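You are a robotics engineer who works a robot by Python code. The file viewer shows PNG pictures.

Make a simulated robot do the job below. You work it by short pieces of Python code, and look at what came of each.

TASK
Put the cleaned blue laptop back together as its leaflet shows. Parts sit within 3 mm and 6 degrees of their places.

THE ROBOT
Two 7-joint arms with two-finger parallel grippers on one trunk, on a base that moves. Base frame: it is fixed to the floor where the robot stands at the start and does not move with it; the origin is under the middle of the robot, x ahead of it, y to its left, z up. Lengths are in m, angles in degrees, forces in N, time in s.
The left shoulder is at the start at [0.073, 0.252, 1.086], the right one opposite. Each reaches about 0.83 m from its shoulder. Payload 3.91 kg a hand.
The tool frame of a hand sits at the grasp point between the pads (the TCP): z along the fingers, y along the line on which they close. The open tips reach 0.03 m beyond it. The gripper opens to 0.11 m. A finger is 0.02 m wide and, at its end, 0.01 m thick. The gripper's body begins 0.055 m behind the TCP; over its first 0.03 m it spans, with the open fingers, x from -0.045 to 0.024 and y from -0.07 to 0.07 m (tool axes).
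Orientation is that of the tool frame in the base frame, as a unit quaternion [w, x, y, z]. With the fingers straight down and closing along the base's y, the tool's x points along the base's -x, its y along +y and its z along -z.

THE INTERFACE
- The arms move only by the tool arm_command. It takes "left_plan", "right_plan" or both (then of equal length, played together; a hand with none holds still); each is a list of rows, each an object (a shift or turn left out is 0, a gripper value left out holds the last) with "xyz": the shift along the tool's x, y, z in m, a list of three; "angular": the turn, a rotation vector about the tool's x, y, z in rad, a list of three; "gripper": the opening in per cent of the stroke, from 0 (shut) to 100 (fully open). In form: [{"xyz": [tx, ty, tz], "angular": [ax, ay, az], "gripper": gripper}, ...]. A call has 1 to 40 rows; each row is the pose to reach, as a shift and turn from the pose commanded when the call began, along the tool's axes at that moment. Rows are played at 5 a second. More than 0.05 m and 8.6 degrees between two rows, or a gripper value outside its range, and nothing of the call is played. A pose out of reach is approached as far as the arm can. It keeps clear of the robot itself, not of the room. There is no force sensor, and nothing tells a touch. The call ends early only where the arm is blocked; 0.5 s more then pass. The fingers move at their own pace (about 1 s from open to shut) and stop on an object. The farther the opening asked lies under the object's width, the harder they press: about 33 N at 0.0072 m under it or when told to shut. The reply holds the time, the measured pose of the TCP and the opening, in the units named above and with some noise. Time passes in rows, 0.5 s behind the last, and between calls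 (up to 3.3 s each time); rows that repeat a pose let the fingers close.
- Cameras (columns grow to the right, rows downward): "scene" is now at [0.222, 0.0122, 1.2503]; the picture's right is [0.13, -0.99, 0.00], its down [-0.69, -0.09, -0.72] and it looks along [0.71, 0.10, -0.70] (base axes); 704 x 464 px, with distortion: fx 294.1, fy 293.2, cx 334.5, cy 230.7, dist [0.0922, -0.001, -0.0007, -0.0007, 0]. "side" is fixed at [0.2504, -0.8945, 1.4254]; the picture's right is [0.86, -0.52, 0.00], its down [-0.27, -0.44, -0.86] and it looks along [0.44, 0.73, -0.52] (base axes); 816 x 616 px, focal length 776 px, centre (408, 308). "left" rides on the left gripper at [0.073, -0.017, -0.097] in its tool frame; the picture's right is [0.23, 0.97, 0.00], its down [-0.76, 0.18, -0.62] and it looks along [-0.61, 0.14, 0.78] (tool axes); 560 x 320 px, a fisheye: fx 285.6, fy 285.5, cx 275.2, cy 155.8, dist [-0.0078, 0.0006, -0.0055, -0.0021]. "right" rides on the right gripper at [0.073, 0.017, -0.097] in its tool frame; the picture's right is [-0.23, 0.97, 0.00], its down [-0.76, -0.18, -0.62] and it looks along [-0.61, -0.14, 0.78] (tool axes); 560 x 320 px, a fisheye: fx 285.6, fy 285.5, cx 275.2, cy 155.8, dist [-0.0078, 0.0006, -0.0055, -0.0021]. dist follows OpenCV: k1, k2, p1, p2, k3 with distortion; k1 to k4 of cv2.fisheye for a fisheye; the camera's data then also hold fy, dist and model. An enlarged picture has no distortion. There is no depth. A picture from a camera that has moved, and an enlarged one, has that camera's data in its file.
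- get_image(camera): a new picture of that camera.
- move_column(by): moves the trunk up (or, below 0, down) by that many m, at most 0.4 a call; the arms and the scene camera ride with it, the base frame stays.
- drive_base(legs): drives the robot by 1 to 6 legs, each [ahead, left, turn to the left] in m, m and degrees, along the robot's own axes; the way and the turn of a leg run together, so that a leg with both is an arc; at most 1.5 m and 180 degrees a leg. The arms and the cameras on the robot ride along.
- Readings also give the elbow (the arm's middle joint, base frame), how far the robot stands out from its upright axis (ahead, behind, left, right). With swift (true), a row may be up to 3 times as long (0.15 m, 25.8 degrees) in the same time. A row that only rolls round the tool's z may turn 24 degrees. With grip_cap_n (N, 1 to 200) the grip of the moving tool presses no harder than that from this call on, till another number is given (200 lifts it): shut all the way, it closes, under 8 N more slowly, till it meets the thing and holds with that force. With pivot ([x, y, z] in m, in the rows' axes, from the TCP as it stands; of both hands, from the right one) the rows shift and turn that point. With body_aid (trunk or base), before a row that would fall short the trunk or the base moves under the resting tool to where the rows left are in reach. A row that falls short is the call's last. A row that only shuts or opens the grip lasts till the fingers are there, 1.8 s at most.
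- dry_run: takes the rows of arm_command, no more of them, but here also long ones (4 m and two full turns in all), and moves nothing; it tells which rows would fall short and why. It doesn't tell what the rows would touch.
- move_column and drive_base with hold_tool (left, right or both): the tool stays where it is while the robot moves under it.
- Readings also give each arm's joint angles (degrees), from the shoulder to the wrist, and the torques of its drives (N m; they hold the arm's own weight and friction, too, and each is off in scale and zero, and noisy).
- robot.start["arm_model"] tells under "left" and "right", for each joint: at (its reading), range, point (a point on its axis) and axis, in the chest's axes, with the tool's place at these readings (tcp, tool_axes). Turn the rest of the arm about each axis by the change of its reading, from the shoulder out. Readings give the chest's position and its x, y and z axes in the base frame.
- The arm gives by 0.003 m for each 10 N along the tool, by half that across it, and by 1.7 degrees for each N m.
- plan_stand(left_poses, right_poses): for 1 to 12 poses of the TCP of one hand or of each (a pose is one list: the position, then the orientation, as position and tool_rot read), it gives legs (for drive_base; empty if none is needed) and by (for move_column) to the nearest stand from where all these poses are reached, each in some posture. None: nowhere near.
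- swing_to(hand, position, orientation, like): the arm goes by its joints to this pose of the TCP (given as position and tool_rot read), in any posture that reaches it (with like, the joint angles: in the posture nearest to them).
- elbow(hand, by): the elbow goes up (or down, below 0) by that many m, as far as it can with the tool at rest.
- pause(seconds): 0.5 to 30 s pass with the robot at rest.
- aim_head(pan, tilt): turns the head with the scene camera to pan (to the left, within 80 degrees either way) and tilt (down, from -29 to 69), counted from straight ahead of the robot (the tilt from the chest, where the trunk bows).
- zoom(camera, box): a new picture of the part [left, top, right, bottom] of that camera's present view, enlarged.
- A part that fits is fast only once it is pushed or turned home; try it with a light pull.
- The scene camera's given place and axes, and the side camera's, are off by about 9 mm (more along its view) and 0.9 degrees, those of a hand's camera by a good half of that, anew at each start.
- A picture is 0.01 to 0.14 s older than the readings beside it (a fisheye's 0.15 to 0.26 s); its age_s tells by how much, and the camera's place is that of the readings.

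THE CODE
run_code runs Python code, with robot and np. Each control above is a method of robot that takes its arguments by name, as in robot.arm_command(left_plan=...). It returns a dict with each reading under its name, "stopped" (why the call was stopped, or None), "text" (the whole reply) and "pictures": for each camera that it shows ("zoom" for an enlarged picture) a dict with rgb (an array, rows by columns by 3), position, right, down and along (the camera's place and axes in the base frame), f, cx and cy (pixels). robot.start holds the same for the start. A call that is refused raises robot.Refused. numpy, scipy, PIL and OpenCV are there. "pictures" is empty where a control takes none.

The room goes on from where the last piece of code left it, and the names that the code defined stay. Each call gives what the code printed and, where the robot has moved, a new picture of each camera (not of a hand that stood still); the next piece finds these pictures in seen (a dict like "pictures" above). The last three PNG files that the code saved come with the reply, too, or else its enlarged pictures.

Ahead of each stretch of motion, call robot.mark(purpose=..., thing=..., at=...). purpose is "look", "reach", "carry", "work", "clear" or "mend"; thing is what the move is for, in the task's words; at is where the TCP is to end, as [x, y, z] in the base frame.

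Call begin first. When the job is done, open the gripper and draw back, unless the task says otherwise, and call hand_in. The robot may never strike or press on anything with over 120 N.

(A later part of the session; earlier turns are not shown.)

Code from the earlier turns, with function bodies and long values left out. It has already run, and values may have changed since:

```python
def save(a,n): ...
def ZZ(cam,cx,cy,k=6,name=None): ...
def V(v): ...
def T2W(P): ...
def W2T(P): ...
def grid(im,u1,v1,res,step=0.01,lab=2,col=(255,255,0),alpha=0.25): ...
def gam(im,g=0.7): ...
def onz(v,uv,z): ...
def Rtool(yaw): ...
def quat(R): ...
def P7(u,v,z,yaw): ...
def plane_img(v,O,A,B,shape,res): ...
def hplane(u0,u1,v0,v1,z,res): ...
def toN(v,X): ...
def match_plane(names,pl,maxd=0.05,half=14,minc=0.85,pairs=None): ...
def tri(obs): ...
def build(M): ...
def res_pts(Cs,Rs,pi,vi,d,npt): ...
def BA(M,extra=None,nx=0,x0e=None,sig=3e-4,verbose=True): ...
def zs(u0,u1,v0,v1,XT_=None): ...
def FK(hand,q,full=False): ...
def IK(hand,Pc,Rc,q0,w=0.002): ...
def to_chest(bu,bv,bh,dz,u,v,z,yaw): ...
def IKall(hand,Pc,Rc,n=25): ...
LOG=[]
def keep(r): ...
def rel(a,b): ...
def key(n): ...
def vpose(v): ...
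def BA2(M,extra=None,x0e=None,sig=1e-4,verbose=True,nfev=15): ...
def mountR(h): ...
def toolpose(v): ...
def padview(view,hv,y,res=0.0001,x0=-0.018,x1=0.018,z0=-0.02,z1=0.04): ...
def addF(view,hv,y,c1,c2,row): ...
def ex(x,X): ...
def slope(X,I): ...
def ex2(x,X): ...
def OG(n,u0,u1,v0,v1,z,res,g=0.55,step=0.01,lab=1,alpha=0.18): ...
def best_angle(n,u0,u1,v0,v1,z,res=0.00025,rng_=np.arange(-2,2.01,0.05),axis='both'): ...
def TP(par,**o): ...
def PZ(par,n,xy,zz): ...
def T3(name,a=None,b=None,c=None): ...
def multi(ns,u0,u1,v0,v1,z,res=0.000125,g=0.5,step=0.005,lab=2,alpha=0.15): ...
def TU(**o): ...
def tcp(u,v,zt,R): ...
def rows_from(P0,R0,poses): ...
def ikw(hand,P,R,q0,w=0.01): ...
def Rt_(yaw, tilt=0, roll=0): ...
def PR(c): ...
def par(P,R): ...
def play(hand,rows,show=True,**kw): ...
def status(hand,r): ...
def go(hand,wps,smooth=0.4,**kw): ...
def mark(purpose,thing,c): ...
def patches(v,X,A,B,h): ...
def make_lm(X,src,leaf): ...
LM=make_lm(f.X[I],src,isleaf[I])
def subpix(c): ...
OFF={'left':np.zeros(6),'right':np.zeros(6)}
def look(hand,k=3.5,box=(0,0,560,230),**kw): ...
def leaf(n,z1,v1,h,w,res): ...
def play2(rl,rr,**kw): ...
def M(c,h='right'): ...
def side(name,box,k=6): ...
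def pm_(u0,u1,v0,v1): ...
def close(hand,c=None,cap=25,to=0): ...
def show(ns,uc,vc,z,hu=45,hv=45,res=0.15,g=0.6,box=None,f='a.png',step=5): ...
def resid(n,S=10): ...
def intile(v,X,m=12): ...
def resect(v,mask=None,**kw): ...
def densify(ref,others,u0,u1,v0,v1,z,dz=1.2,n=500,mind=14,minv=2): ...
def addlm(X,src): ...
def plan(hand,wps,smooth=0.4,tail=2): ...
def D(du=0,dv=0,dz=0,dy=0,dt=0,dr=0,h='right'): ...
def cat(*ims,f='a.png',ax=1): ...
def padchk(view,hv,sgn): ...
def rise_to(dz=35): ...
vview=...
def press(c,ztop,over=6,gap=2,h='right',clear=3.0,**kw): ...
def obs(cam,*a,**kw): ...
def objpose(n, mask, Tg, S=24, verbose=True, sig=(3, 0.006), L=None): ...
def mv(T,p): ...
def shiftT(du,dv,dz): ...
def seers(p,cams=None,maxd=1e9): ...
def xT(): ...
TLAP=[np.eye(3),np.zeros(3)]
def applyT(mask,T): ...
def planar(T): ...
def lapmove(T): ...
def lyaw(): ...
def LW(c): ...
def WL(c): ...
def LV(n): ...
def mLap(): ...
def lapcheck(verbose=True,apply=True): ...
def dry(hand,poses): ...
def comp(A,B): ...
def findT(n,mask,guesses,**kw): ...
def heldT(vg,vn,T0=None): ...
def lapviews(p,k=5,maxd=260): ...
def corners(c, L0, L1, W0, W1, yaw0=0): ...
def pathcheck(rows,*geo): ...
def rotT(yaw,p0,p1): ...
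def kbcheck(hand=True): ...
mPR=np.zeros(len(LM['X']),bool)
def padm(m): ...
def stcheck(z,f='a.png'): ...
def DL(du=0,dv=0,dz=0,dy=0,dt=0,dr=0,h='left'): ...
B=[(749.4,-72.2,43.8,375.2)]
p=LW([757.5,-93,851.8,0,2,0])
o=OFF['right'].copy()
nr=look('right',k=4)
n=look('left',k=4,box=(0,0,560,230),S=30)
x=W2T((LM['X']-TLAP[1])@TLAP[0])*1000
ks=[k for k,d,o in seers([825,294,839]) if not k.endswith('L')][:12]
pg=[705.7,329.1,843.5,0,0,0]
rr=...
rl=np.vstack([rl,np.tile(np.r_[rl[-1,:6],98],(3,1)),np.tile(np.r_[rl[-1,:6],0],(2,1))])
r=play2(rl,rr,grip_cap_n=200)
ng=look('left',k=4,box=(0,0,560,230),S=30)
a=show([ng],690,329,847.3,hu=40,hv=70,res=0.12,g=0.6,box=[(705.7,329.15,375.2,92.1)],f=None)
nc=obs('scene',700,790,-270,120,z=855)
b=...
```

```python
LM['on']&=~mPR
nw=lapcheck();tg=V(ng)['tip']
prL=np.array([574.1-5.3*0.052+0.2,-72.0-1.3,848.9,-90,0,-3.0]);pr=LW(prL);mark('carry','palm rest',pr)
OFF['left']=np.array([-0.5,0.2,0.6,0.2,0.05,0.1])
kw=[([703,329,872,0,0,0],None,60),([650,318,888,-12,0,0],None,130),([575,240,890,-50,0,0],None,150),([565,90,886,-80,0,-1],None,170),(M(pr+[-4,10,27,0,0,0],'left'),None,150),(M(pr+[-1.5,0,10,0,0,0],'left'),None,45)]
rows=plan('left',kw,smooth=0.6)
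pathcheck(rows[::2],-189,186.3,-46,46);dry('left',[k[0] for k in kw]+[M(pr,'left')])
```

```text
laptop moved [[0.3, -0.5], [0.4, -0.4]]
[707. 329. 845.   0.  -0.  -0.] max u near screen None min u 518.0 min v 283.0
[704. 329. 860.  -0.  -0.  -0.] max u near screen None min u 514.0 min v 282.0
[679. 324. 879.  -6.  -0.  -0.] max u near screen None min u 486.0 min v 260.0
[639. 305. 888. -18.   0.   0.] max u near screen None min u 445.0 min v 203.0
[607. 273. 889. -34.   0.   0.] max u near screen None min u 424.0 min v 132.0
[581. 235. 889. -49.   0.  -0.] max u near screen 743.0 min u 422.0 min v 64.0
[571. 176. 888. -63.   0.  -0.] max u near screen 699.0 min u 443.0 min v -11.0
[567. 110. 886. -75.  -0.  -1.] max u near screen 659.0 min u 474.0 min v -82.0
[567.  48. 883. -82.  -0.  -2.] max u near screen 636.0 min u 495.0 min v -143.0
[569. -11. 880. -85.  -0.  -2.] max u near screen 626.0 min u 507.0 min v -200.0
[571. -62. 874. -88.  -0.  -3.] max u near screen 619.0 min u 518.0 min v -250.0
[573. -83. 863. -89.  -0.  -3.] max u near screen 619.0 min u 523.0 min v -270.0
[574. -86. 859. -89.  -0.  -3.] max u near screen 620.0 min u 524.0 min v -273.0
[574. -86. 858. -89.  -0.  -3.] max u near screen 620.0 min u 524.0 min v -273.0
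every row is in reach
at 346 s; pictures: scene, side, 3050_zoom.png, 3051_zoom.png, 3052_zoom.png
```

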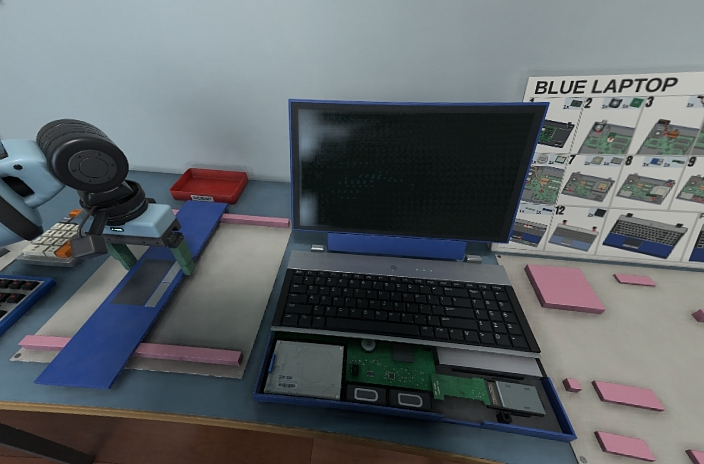

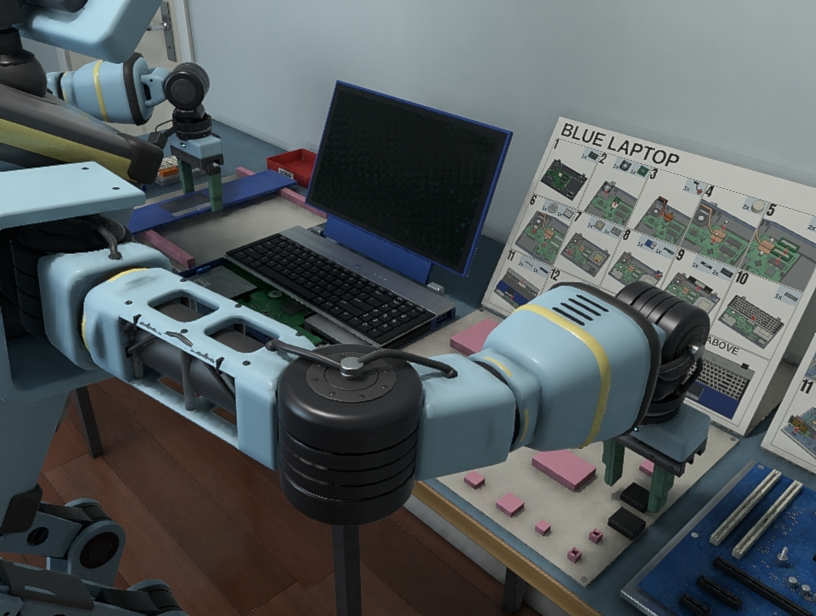

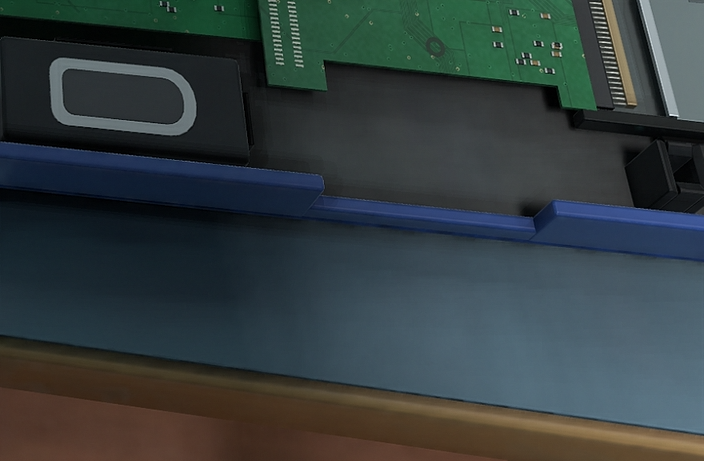

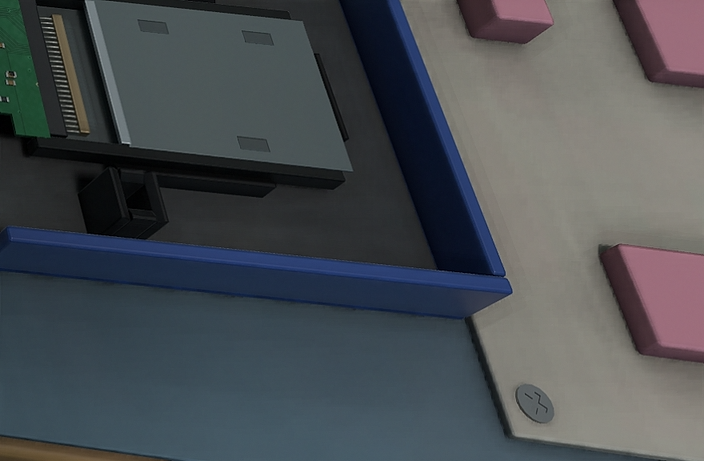

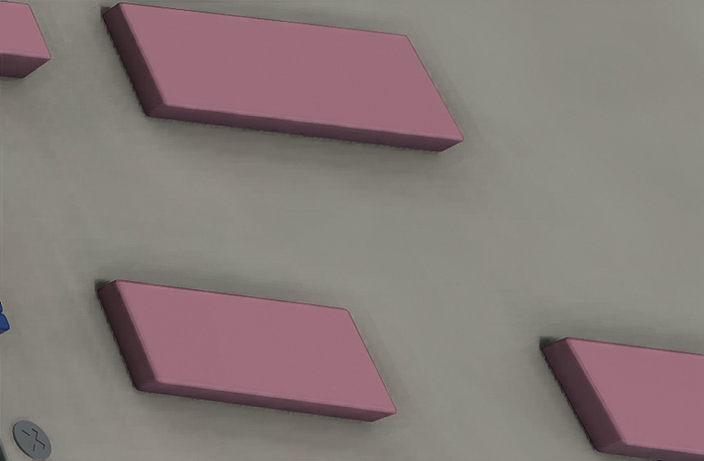

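```python
save(show([LV(nw)],570,-72,837,hu=48,hv=192,res=0.25,g=0.6,f=None,step=10,box=[(543.9,-83,19.6,49),(543.9,-26.9,19.6,49)]),'b.png')
r=play('left',rows)
BP=[(574.1,-72.0,92.1,375.2)];PC=[[518.1,283.1,847.3],[518.1,375.2,847.3],[893.3,283.1,847.3],[893.3,375.2,847.3]]
def prcheck(z=None):
    nw=lapcheck();n=look('left',k=4,box=(0,0,560,230),S=30);tl=WL(V(n)['tip']);print('tip L',tl.round(2),LOG[-1]['left_finger_gap'])
    Th=heldT(ng,LV(n));print(mv(Th,PC).tolist(),'pegs',mv(Th,[[645.5,327.05,837],[825.5,293.85,837]]).tolist())
    z=tl[2]+5.3 if z is None else z
    ns=obs('side',515,630,-275,-200,z=z)
    a=[show([LV(nw)],574,100,z,hu=55,hv=25,res=0.13,g=0.55,f=None,box=BP),show([LV(nw)],574,-245,z,hu=55,hv=25,res=0.13,g=0.55,f=None,box=BP),show([LV(ns)],574,-245,z,hu=55,hv=25,res=0.13,g=0.55,f=None,box=BP)]
    cat(*a);return nw,n,tl
nw,n,tl=prcheck()
```

```text
t 351.2 left cmd [573.7 -86.2 858.3 -88.8  -0.   -3.1] read-cmd [ 0.1 -1.2 -1.1  0.3  0.1  0.3] gap 91.4 q [112.   4. -84. 105.  80. -98.  12.] tq [18.9 -0.7  9.9  2.  -0.1 -0.3 -0.2]
laptop moved [[-0.5, -0.4], [0.4, 0.3]]
resect left n 60 inl 56 med mm 0.06 shift [0.4 0.  1.1] rot [-0.06  0.04  0.1 ]
l_252 vis [573.1  -85.73 858.9  -88.48   0.07  -2.75] vis-cmd [-0.59  0.44  0.6   0.28  0.12  0.35]
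tip L [572.52 -72.78 858.9  -90.06   0.07  -2.75] 0.0914
[[526.5, 116.3, 861.1], [618.4, 116.1, 865.8], [525.6, -258.9, 862.5], [617.6, -259.1, 867.1]] pegs [[570.6, -11.3, 853.5], [537.0, -191.2, 852.5]]
at 351 s; pictures: scene, left, side, b.png, a.png
```

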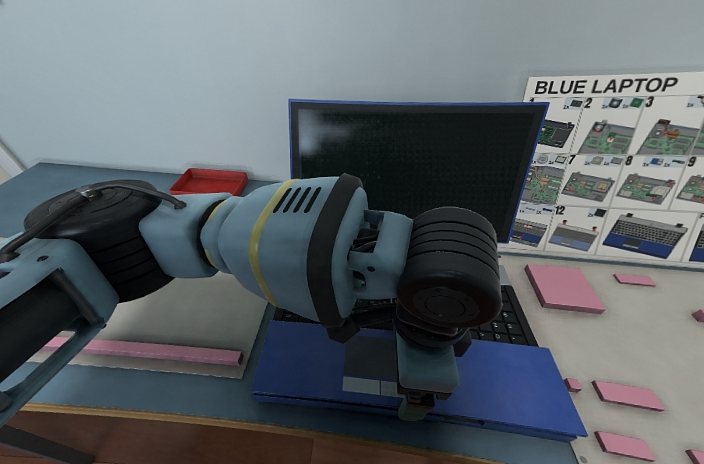

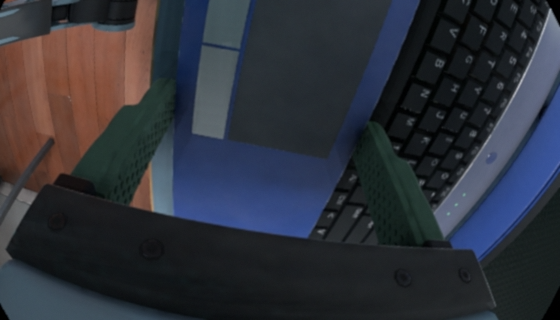

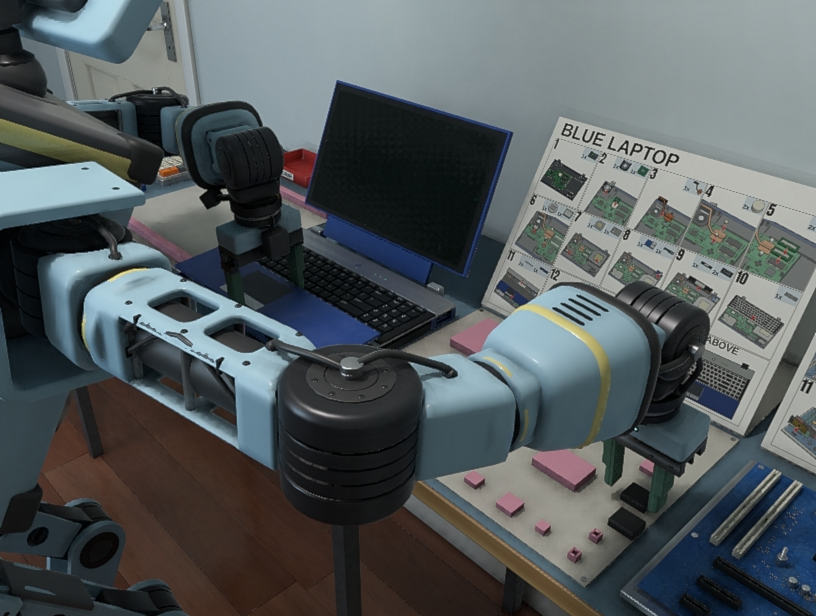

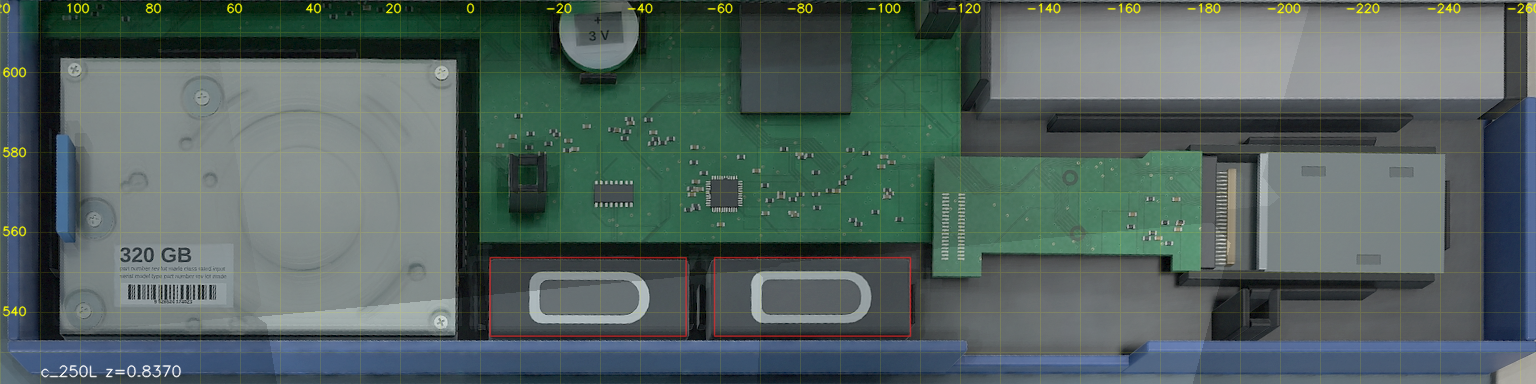

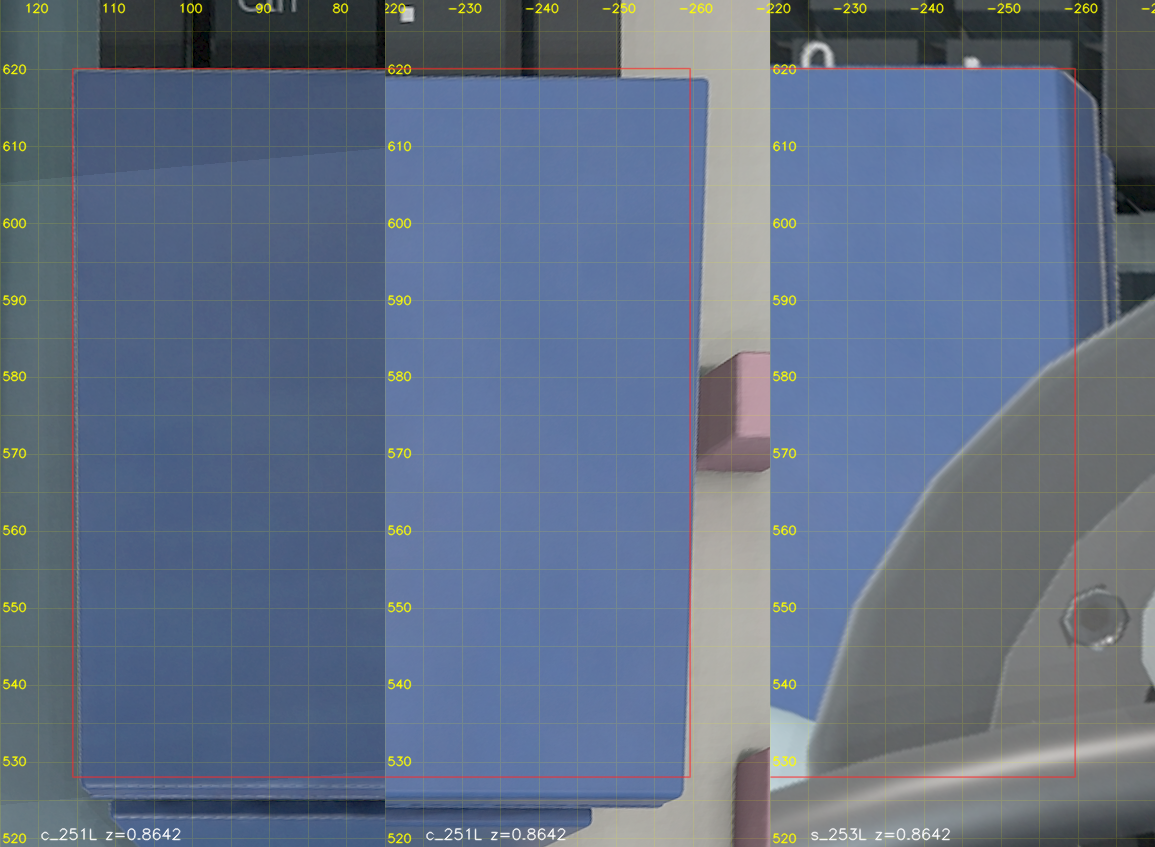

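```python
r=go('left',[(DL(1.4,0,-4,0.18,-0.2),None,12),(DL(1.4,0,-9.7,0.18,-0.2),None,10)],tail=2)
nw,n,tl=prcheck()
```

```text
t 353.1 left cmd [575.1 -86.1 848.6 -88.6  -0.2  -3.1] read-cmd [-0.4 -1.3 -0.2 -0.   0.4  0.3] gap 91.4 q [111.   4. -85. 105.  79. -97.  12.] tq [18.3 -0.6  9.   2.5 -0.2 -0.3 -0.2]
laptop moved [[1.2, 0.2], [0.2, -0.6]]
resect left n 58 inl 52 med mm 0.05 shift [ 1.4 -1.7  1.9] rot [-0.01  0.01 -0.1 ]
l_255 vis [574.96 -86.72 848.93 -88.58   0.24  -2.78] vis-cmd [-0.12 -0.58  0.33 -0.    0.49  0.32]
tip L [573.62 -73.77 848.93 -90.02   0.24  -2.78] 0.0914
[[527.4, 115.2, 850.6], [619.4, 115.1, 855.3], [526.9, -260.0, 853.1], [618.8, -260.1, 857.8]] pegs [[571.6, -12.3, 843.4], [538.2, -192.2, 842.9]]
at 353 s; pictures: scene, left, side, a.png
```

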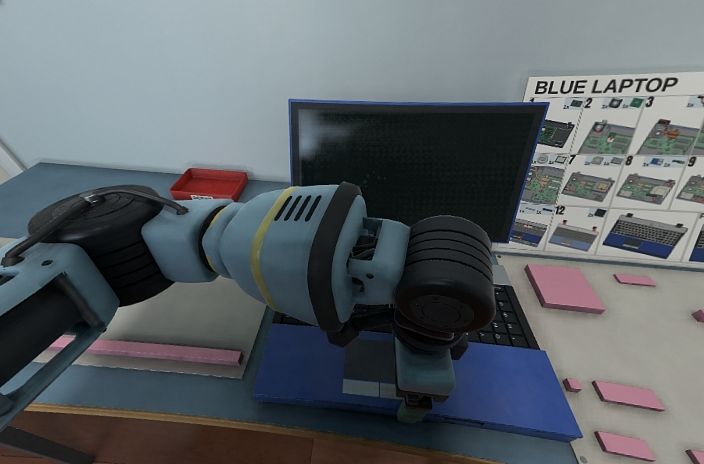

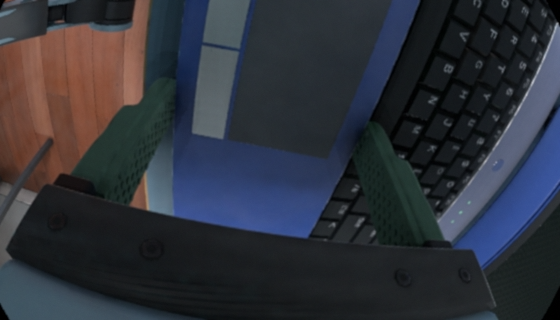

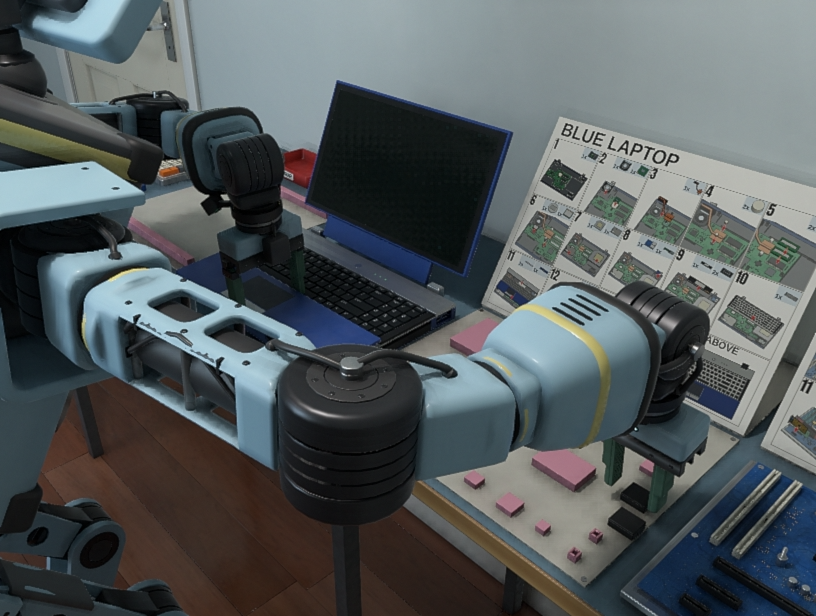

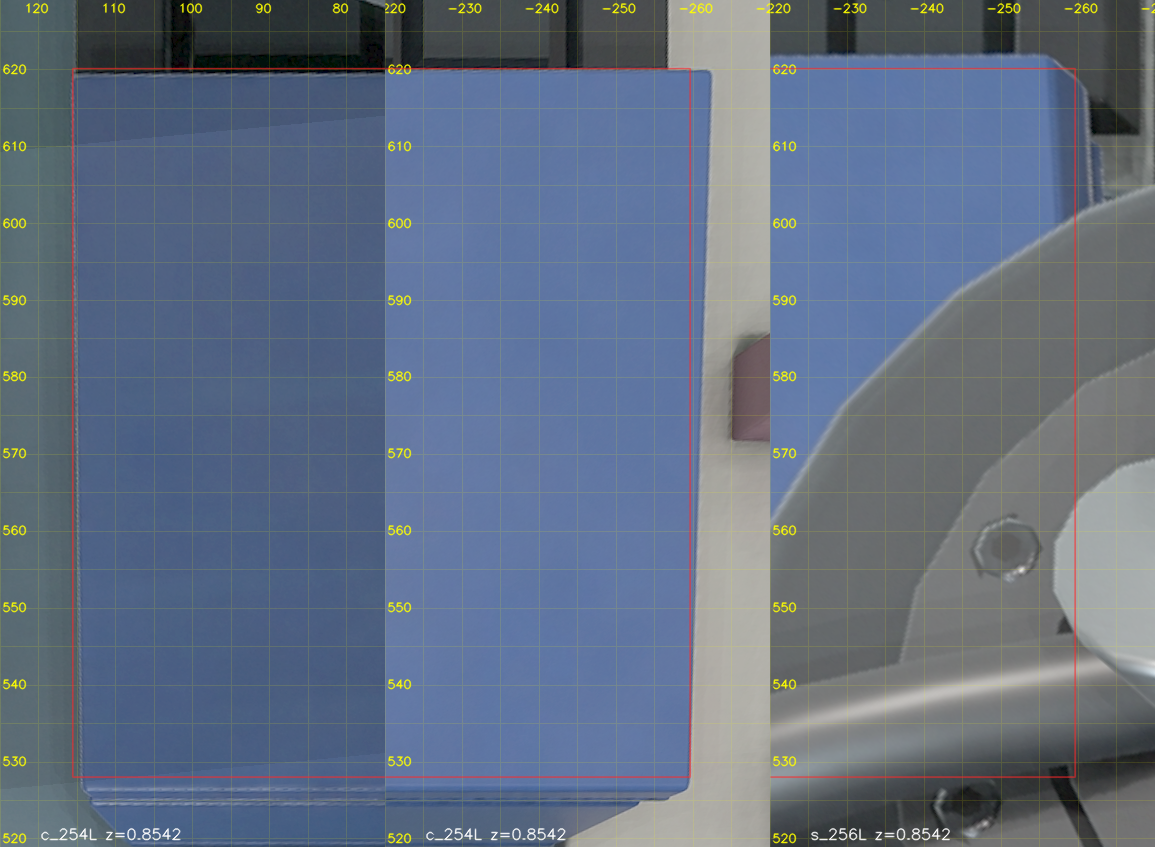

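```python
c=DL(0.7,0.4,0,0.05,-0.2)
play('left',np.array([np.r_[c,0],np.r_[c,0],np.r_[c,97]]))
def prview(z):
    nw=obs('scene',520,900,-420,440,z=840);ns=obs('side',515,630,-275,-200,z=z)
    a=[show([LV(nw)],574,100,z,hu=55,hv=25,res=0.13,g=0.55,f=None,box=BP),show([LV(nw)],574,-245,z,hu=55,hv=25,res=0.13,g=0.55,f=None,box=BP),show([LV(ns)],574,-245,z,hu=55,hv=25,res=0.13,g=0.55,f=None,box=BP)]
    cat(*a);return nw
n=look('left',k=4,box=(0,0,560,230),S=30);print(WL(V(n)['tip']).round(2))
Th=objpose(LV(n),mPR,rotT(-90,[705.7,329.15,847.3],[574.1,-72,851.8]),sig=(1,0.005));print(mv(Th,PC).tolist() if Th else None)
nw=prview(851.8)
```

```text
t 354.0 left cmd [575.8 -85.7 848.6 -88.5  -0.4  -3.1] read-cmd [-0.7 -0.1 -0.7 -0.1  0.3 -0.1] gap 97.2 q [111.   4. -85. 105.  79. -97.  12.] tq [19.4 -0.5  9.5  2.5 -0.2 -0.4 -0.2]
resect left n 60 inl 58 med mm 0.05 shift [ 1.3 -0.4  0.8] rot [-0.14  0.09 -0.04]
l_257 vis [575.77 -86.42 848.17 -88.65  -0.06  -3.08] vis-cmd [-0.   -0.7  -0.43 -0.12  0.39  0.02]
[574.44 -73.49 848.17 -90.08  -0.06  -3.08]
part in l_257L n 8 inl 7 med 0.06 rot(u,v,z) [  0.19   0.5  -90.07]
[[527.8, 116.3, 852.9], [619.9, 116.2, 852.6], [527.3, -258.8, 850.0], [619.4, -259.0, 849.7]]
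resect scene n 68 inl 60 med mm 0.03 shift [ 0.2  0.4 -0.5] rot [-0.06 -0.01 -0.03]
at 354 s; pictures: scene, left, side, a.png
```

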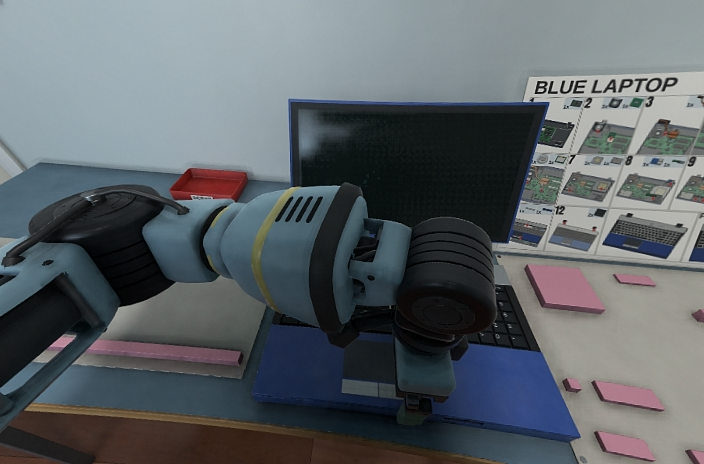

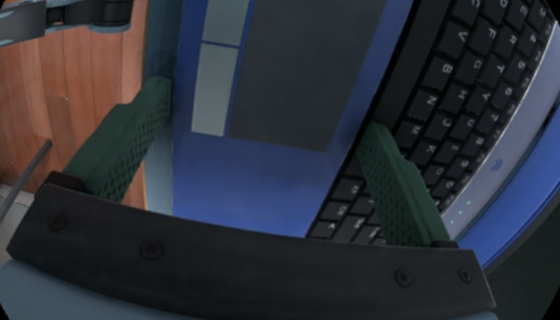

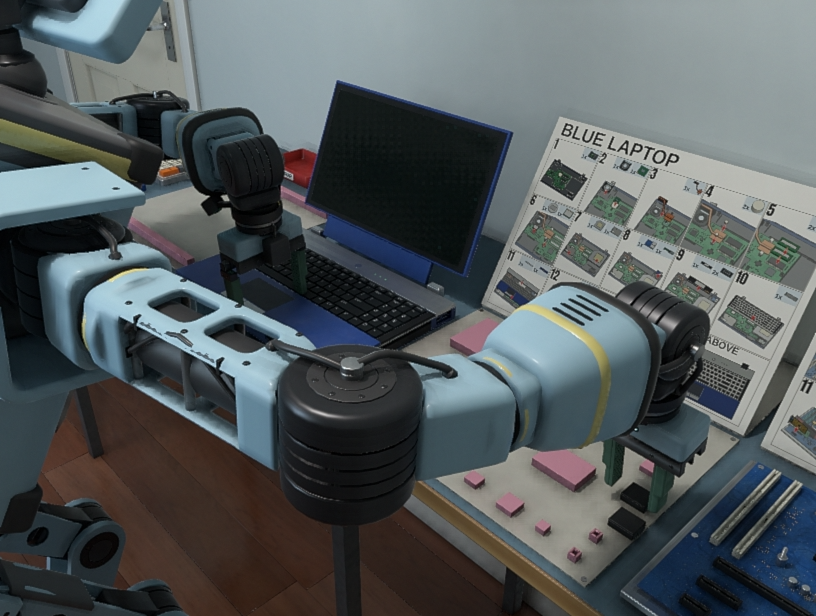

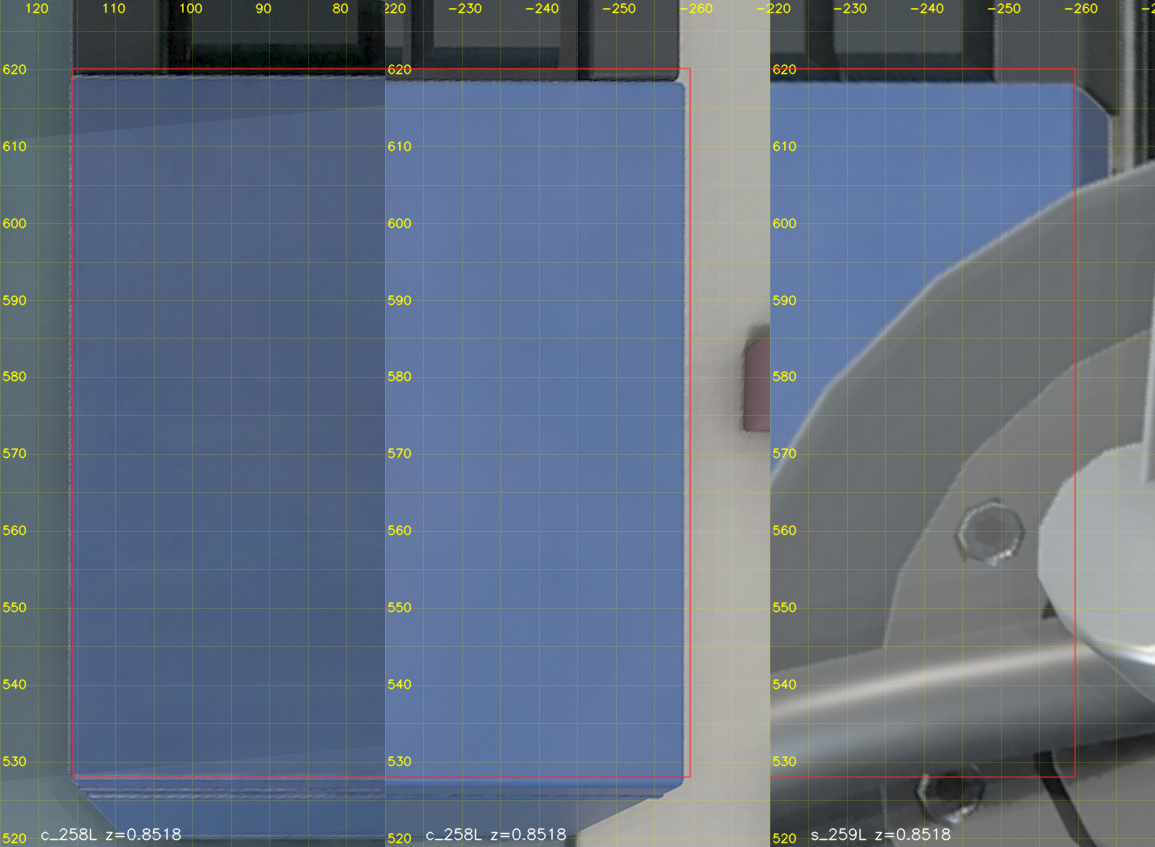

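```python
OFF['left']=np.array([-0.3,-0.3,0.3,0.0,0.2,0.1])
p=LW([556,-103,851.8,-90,0,0]);mark('work','palm rest',p)
r=go('left',[(D(0,0,17,h='left'),None,45),(M(p+[8,14,17,0,0,-1],'left'),None,60),(M(p+[0,0,12,0,0,0],'left'),3,22),(M(p+[0,0,2.5,0,0,0],'left'),3,25),(M(p+[0,0,-10,0,0,0],'left'),3,12)],tail=1,grip_cap_n=200)
o=OFF['left'].copy();n=look('left',k=4,box=(0,0,560,230),S=30);OFF['left']=o;print(WL(V(n)['tip']).round(2))
Th=objpose(LV(n),mPR,rotT(-90,[705.7,329.15,847.3],[574.1,-72,850.3]),sig=(1,0.005));print(mv(Th,PC).tolist() if Th else None)
nw=prview(850.3)
```

```text
t 357.9 left cmd [ 558.4 -116.1  841.5  -88.6   -0.2   -0.1] read-cmd [ 0.2 -1.2  8.2 -0.2  0.2  0.1] gap 3.3 q [111.  -1. -85. 100.  81. -97.  12.] tq [12.  -0.2  1.4 -0.1 -0.6  0.1 -0.2]
resect left n 52 inl 51 med mm 0.06 shift [ 1.6 -1.   1.4] rot [-0.08  0.01 -0.04]
l_260 vis [ 558.09 -116.81  850.84  -88.81    0.     -0.1 ] vis-cmd [-0.29 -0.74  9.34 -0.24  0.2  -0.  ]
[ 556.   -103.44  850.84  -90.24    0.     -0.1 ]
part not in tiles
None
resect scene n 67 inl 64 med mm 0.04 shift [ 1.2  0.3 -0.2] rot [-0.03  0.04 -0.07]
at 358 s; pictures: scene, left, side, a.png
```

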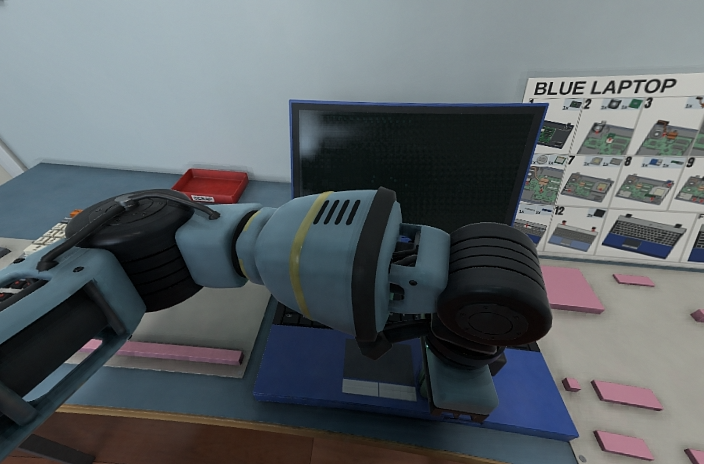

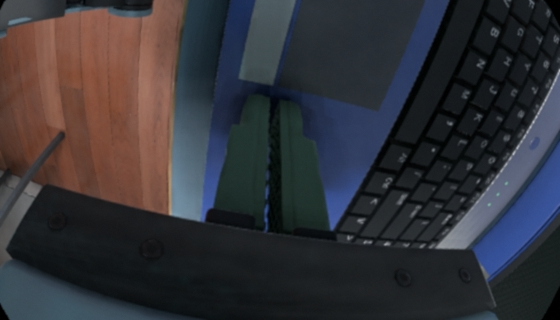

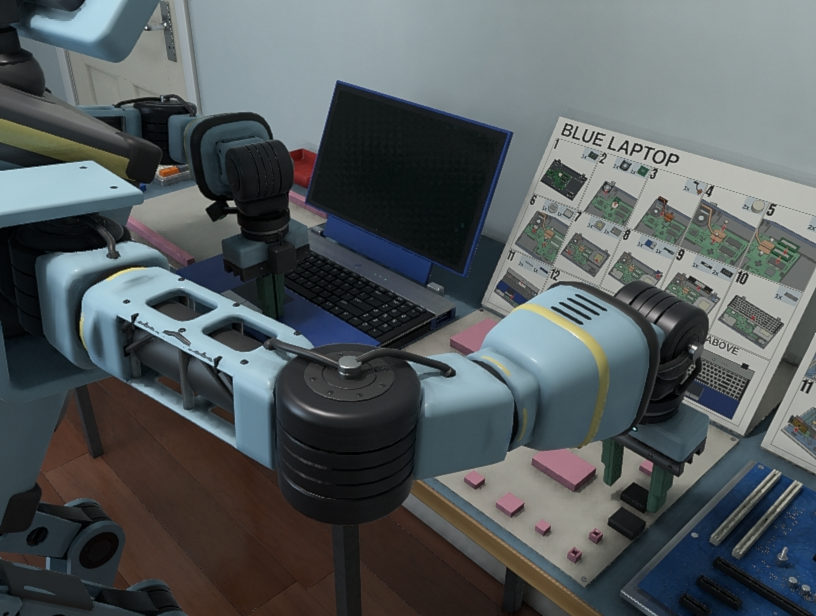

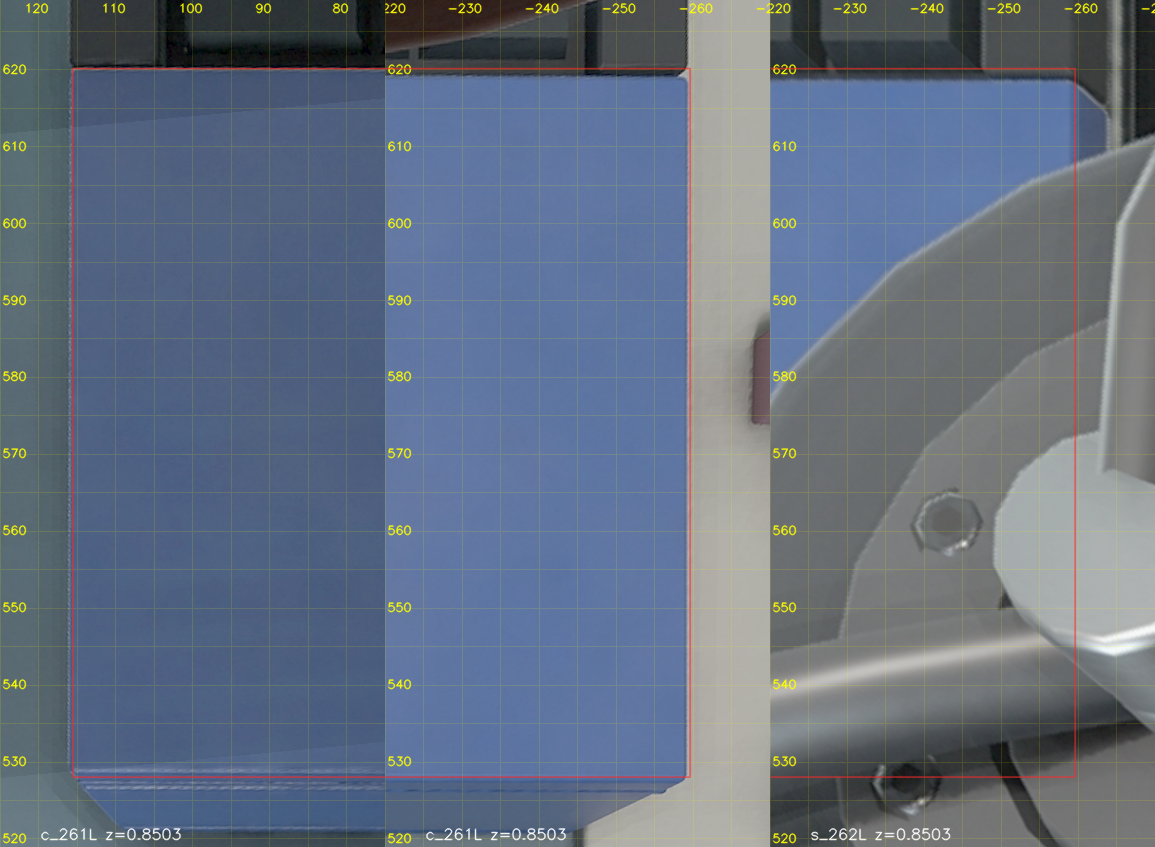

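```python
nr=look('right')
a=show([nr],628,-666,836,hu=46,hv=32,res=0.12,g=0.45,f='a.png',box=[(648.1,-660.85,24.2,29.4),(607.1,-672.9,24.2,29.4)])
ims=[show([k],778,68,857,hu=14,hv=24,res=0.08,g=0.6,f=None,box=(777.6,68,12,24)) for k in ('r_8','r_55',LV('c_249'))]
ims2=[show([k],778,-212,857,hu=14,hv=24,res=0.08,g=0.6,f=None,box=(777.6,-212,12,24)) for k in ('r_121','r_109',LV('c_249'))]
cat(cat(*ims,f=None),cat(*ims2,f=None),ax=0,f='b.png')
hl=LW([760.3,68,853.5,0,8,0]);hr=LW([760.3,-212,853.5,0,8,0])
dry('right',[[634.5,-660.85,829,0,8,0],[640,-640,890,0,8,0],[720,-100,900,0,8,0],hl+[0,0,25,0,0,0],hl,hl+[0,0,-8,0,0,0]])
```

```text
resect right n 20 inl 20 med mm 0.09 shift [0.1 0.3 1.1] rot [ 0.08 -0.01 -0.  ]
r_263 vis [ 633.38 -661.25  847.48   -0.29    8.13   -0.17] vis-cmd [-1.52 -0.1   0.98 -0.19  0.03 -0.07]
right hand would fall short: row 3, 4, 5, 6 (row 3: the arm would meet the other arm; short by 0.059 m and 0.0 degrees; the last pose is in reach with the trunk moved by -0.1 m; with body_aid the robot looks for a place from which the rows are in reach)
at 358 s; pictures: scene, side, a.png, b.png
```

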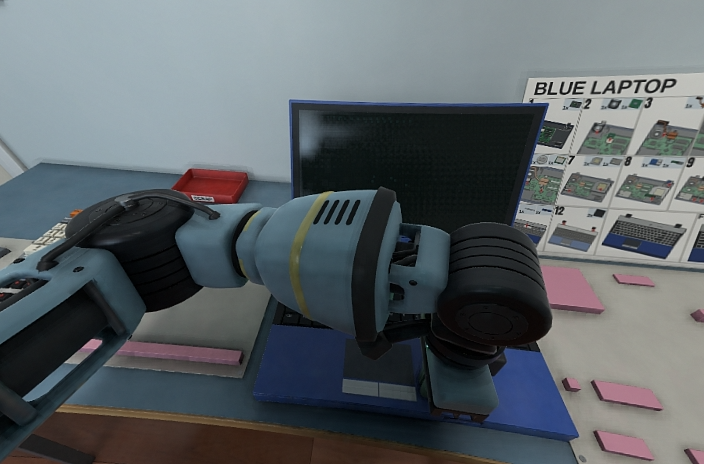

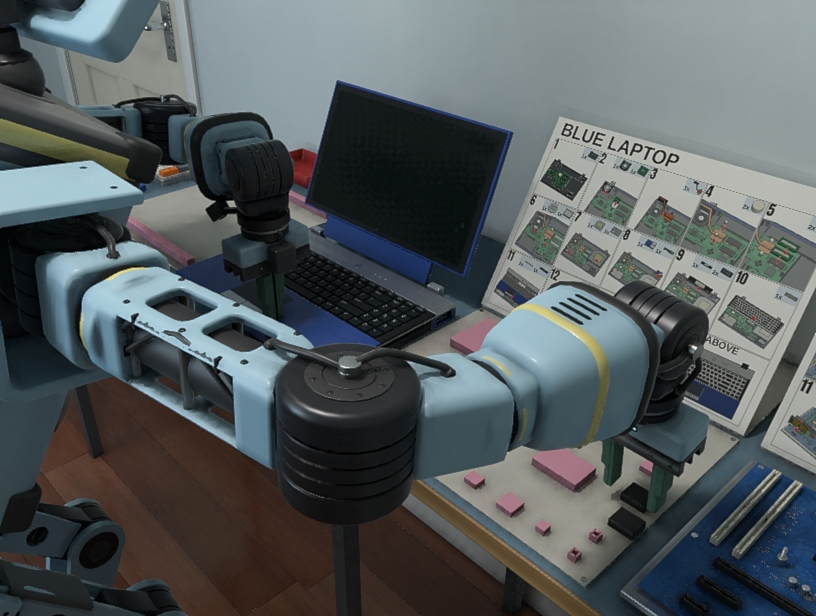

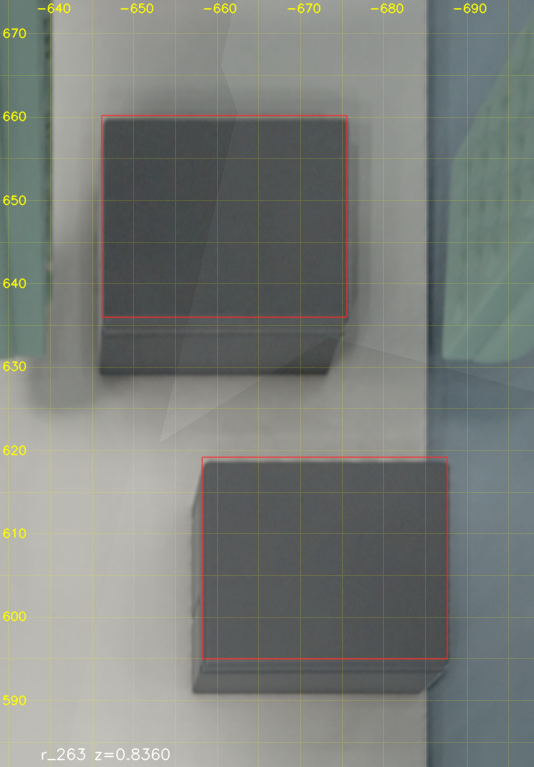

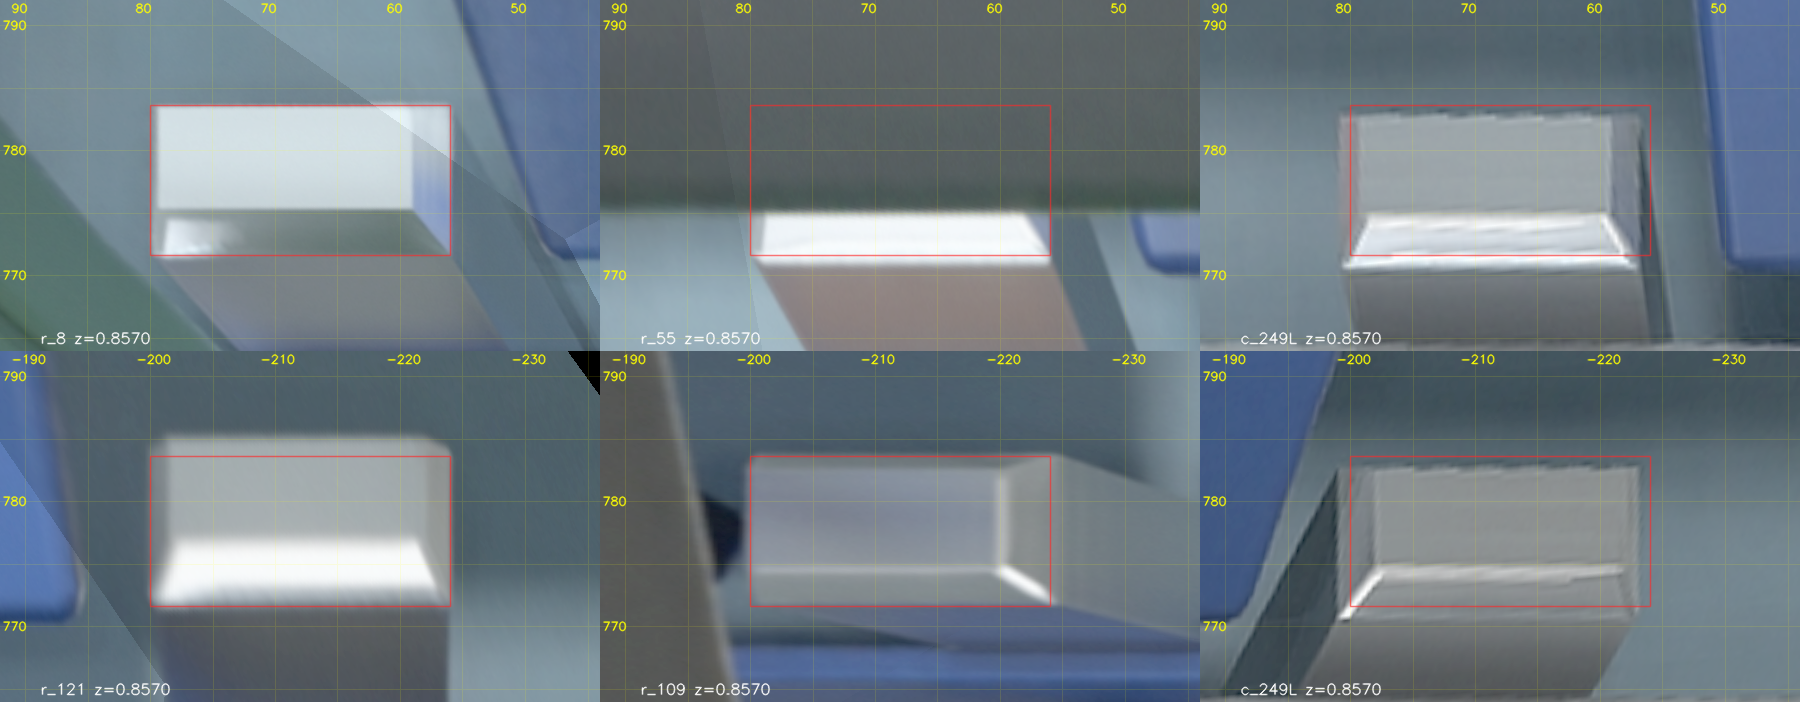

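```python
ns=obs('side',590,665,-690,-645,z=830)
save(vview(ns,607.1,-687.6,823,838,'u',hw=15,res=0.03,g=0.45),'b.png')
hg=[634.4,-660.85,829.2,0,8,0];mark('reach','hinge cover',hg)
rl=plan('left',[(D(0,0,30,h='left'),None,60),(D(6,40,60,h='left'),None,130),([625,290,975,-90,28,0],110,220)])
rr=plan('right',[(M(hg),37,25)],tail=2)
rr=np.vstack([rr,np.tile(np.r_[rr[-1,:6],37],(2,1)),np.tile(np.r_[rr[-1,:6],0],(2,1))])
r=play2(rl,rr,grip_cap_n=200)
ng=look('right');print(r['right_finger_gap'])
nw=lapcheck();nw=lapcheck()
a=show([ng],640,-662,836,hu=26,hv=32,res=0.1,g=0.45,f=None,box=[(648.1,-660.85,24.2,29.4)])
b=show([LV(nw)],650,-72,850.3,hu=140,hv=195,res=0.3,g=0.6,f=None,step=500,box=[(574.1,-72.0,92.1,375.2),(749.4,-72.0,43.8,375.2),(673.85,-72,106.3,375.2)])
save(a,'a.png');save(b,'c.png')
```

```text
t 361.9 left cmd [625. 290. 975. -90.  28.   0.] read-cmd [-0.8 -0.6 -1.3 -0.  -0.2 -0.1] gap 109.8 q [102.  75. -54. 113. 114. -90. -49.] tq [12.7  4.5  9.2  1.1  0.3  0.2 -0.2]
t 361.9 right cmd [ 635.9 -660.7  828.2    0.2    8.     0.1] read-cmd [-0.6 -0.1 -0.   0.1  0.2  0.3] gap 29.2 q [112.  86. -88.  82.  91. -75.  -5.] tq [10.9  3.6  8.7 -0.5  0.3  0.3 -0.4]
resect right n 13 inl 13 med mm 0.06 shift [-0.  -0.1  0.9] rot [ 0.04 -0.03 -0.  ]
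r_265 vis [ 634.09 -661.07  829.97    0.17    8.24    0.29] vis-cmd [-1.83 -0.32  1.75 -0.02  0.27  0.22]
0.0292
laptop moved [[-0.7, 0.2], [-0.6, 0.4]]
laptop moved [[0.0, -0.0], [0.0, 0.0]]
at 362 s; pictures: scene, right, left, side, b.png, a.png, c.png
```

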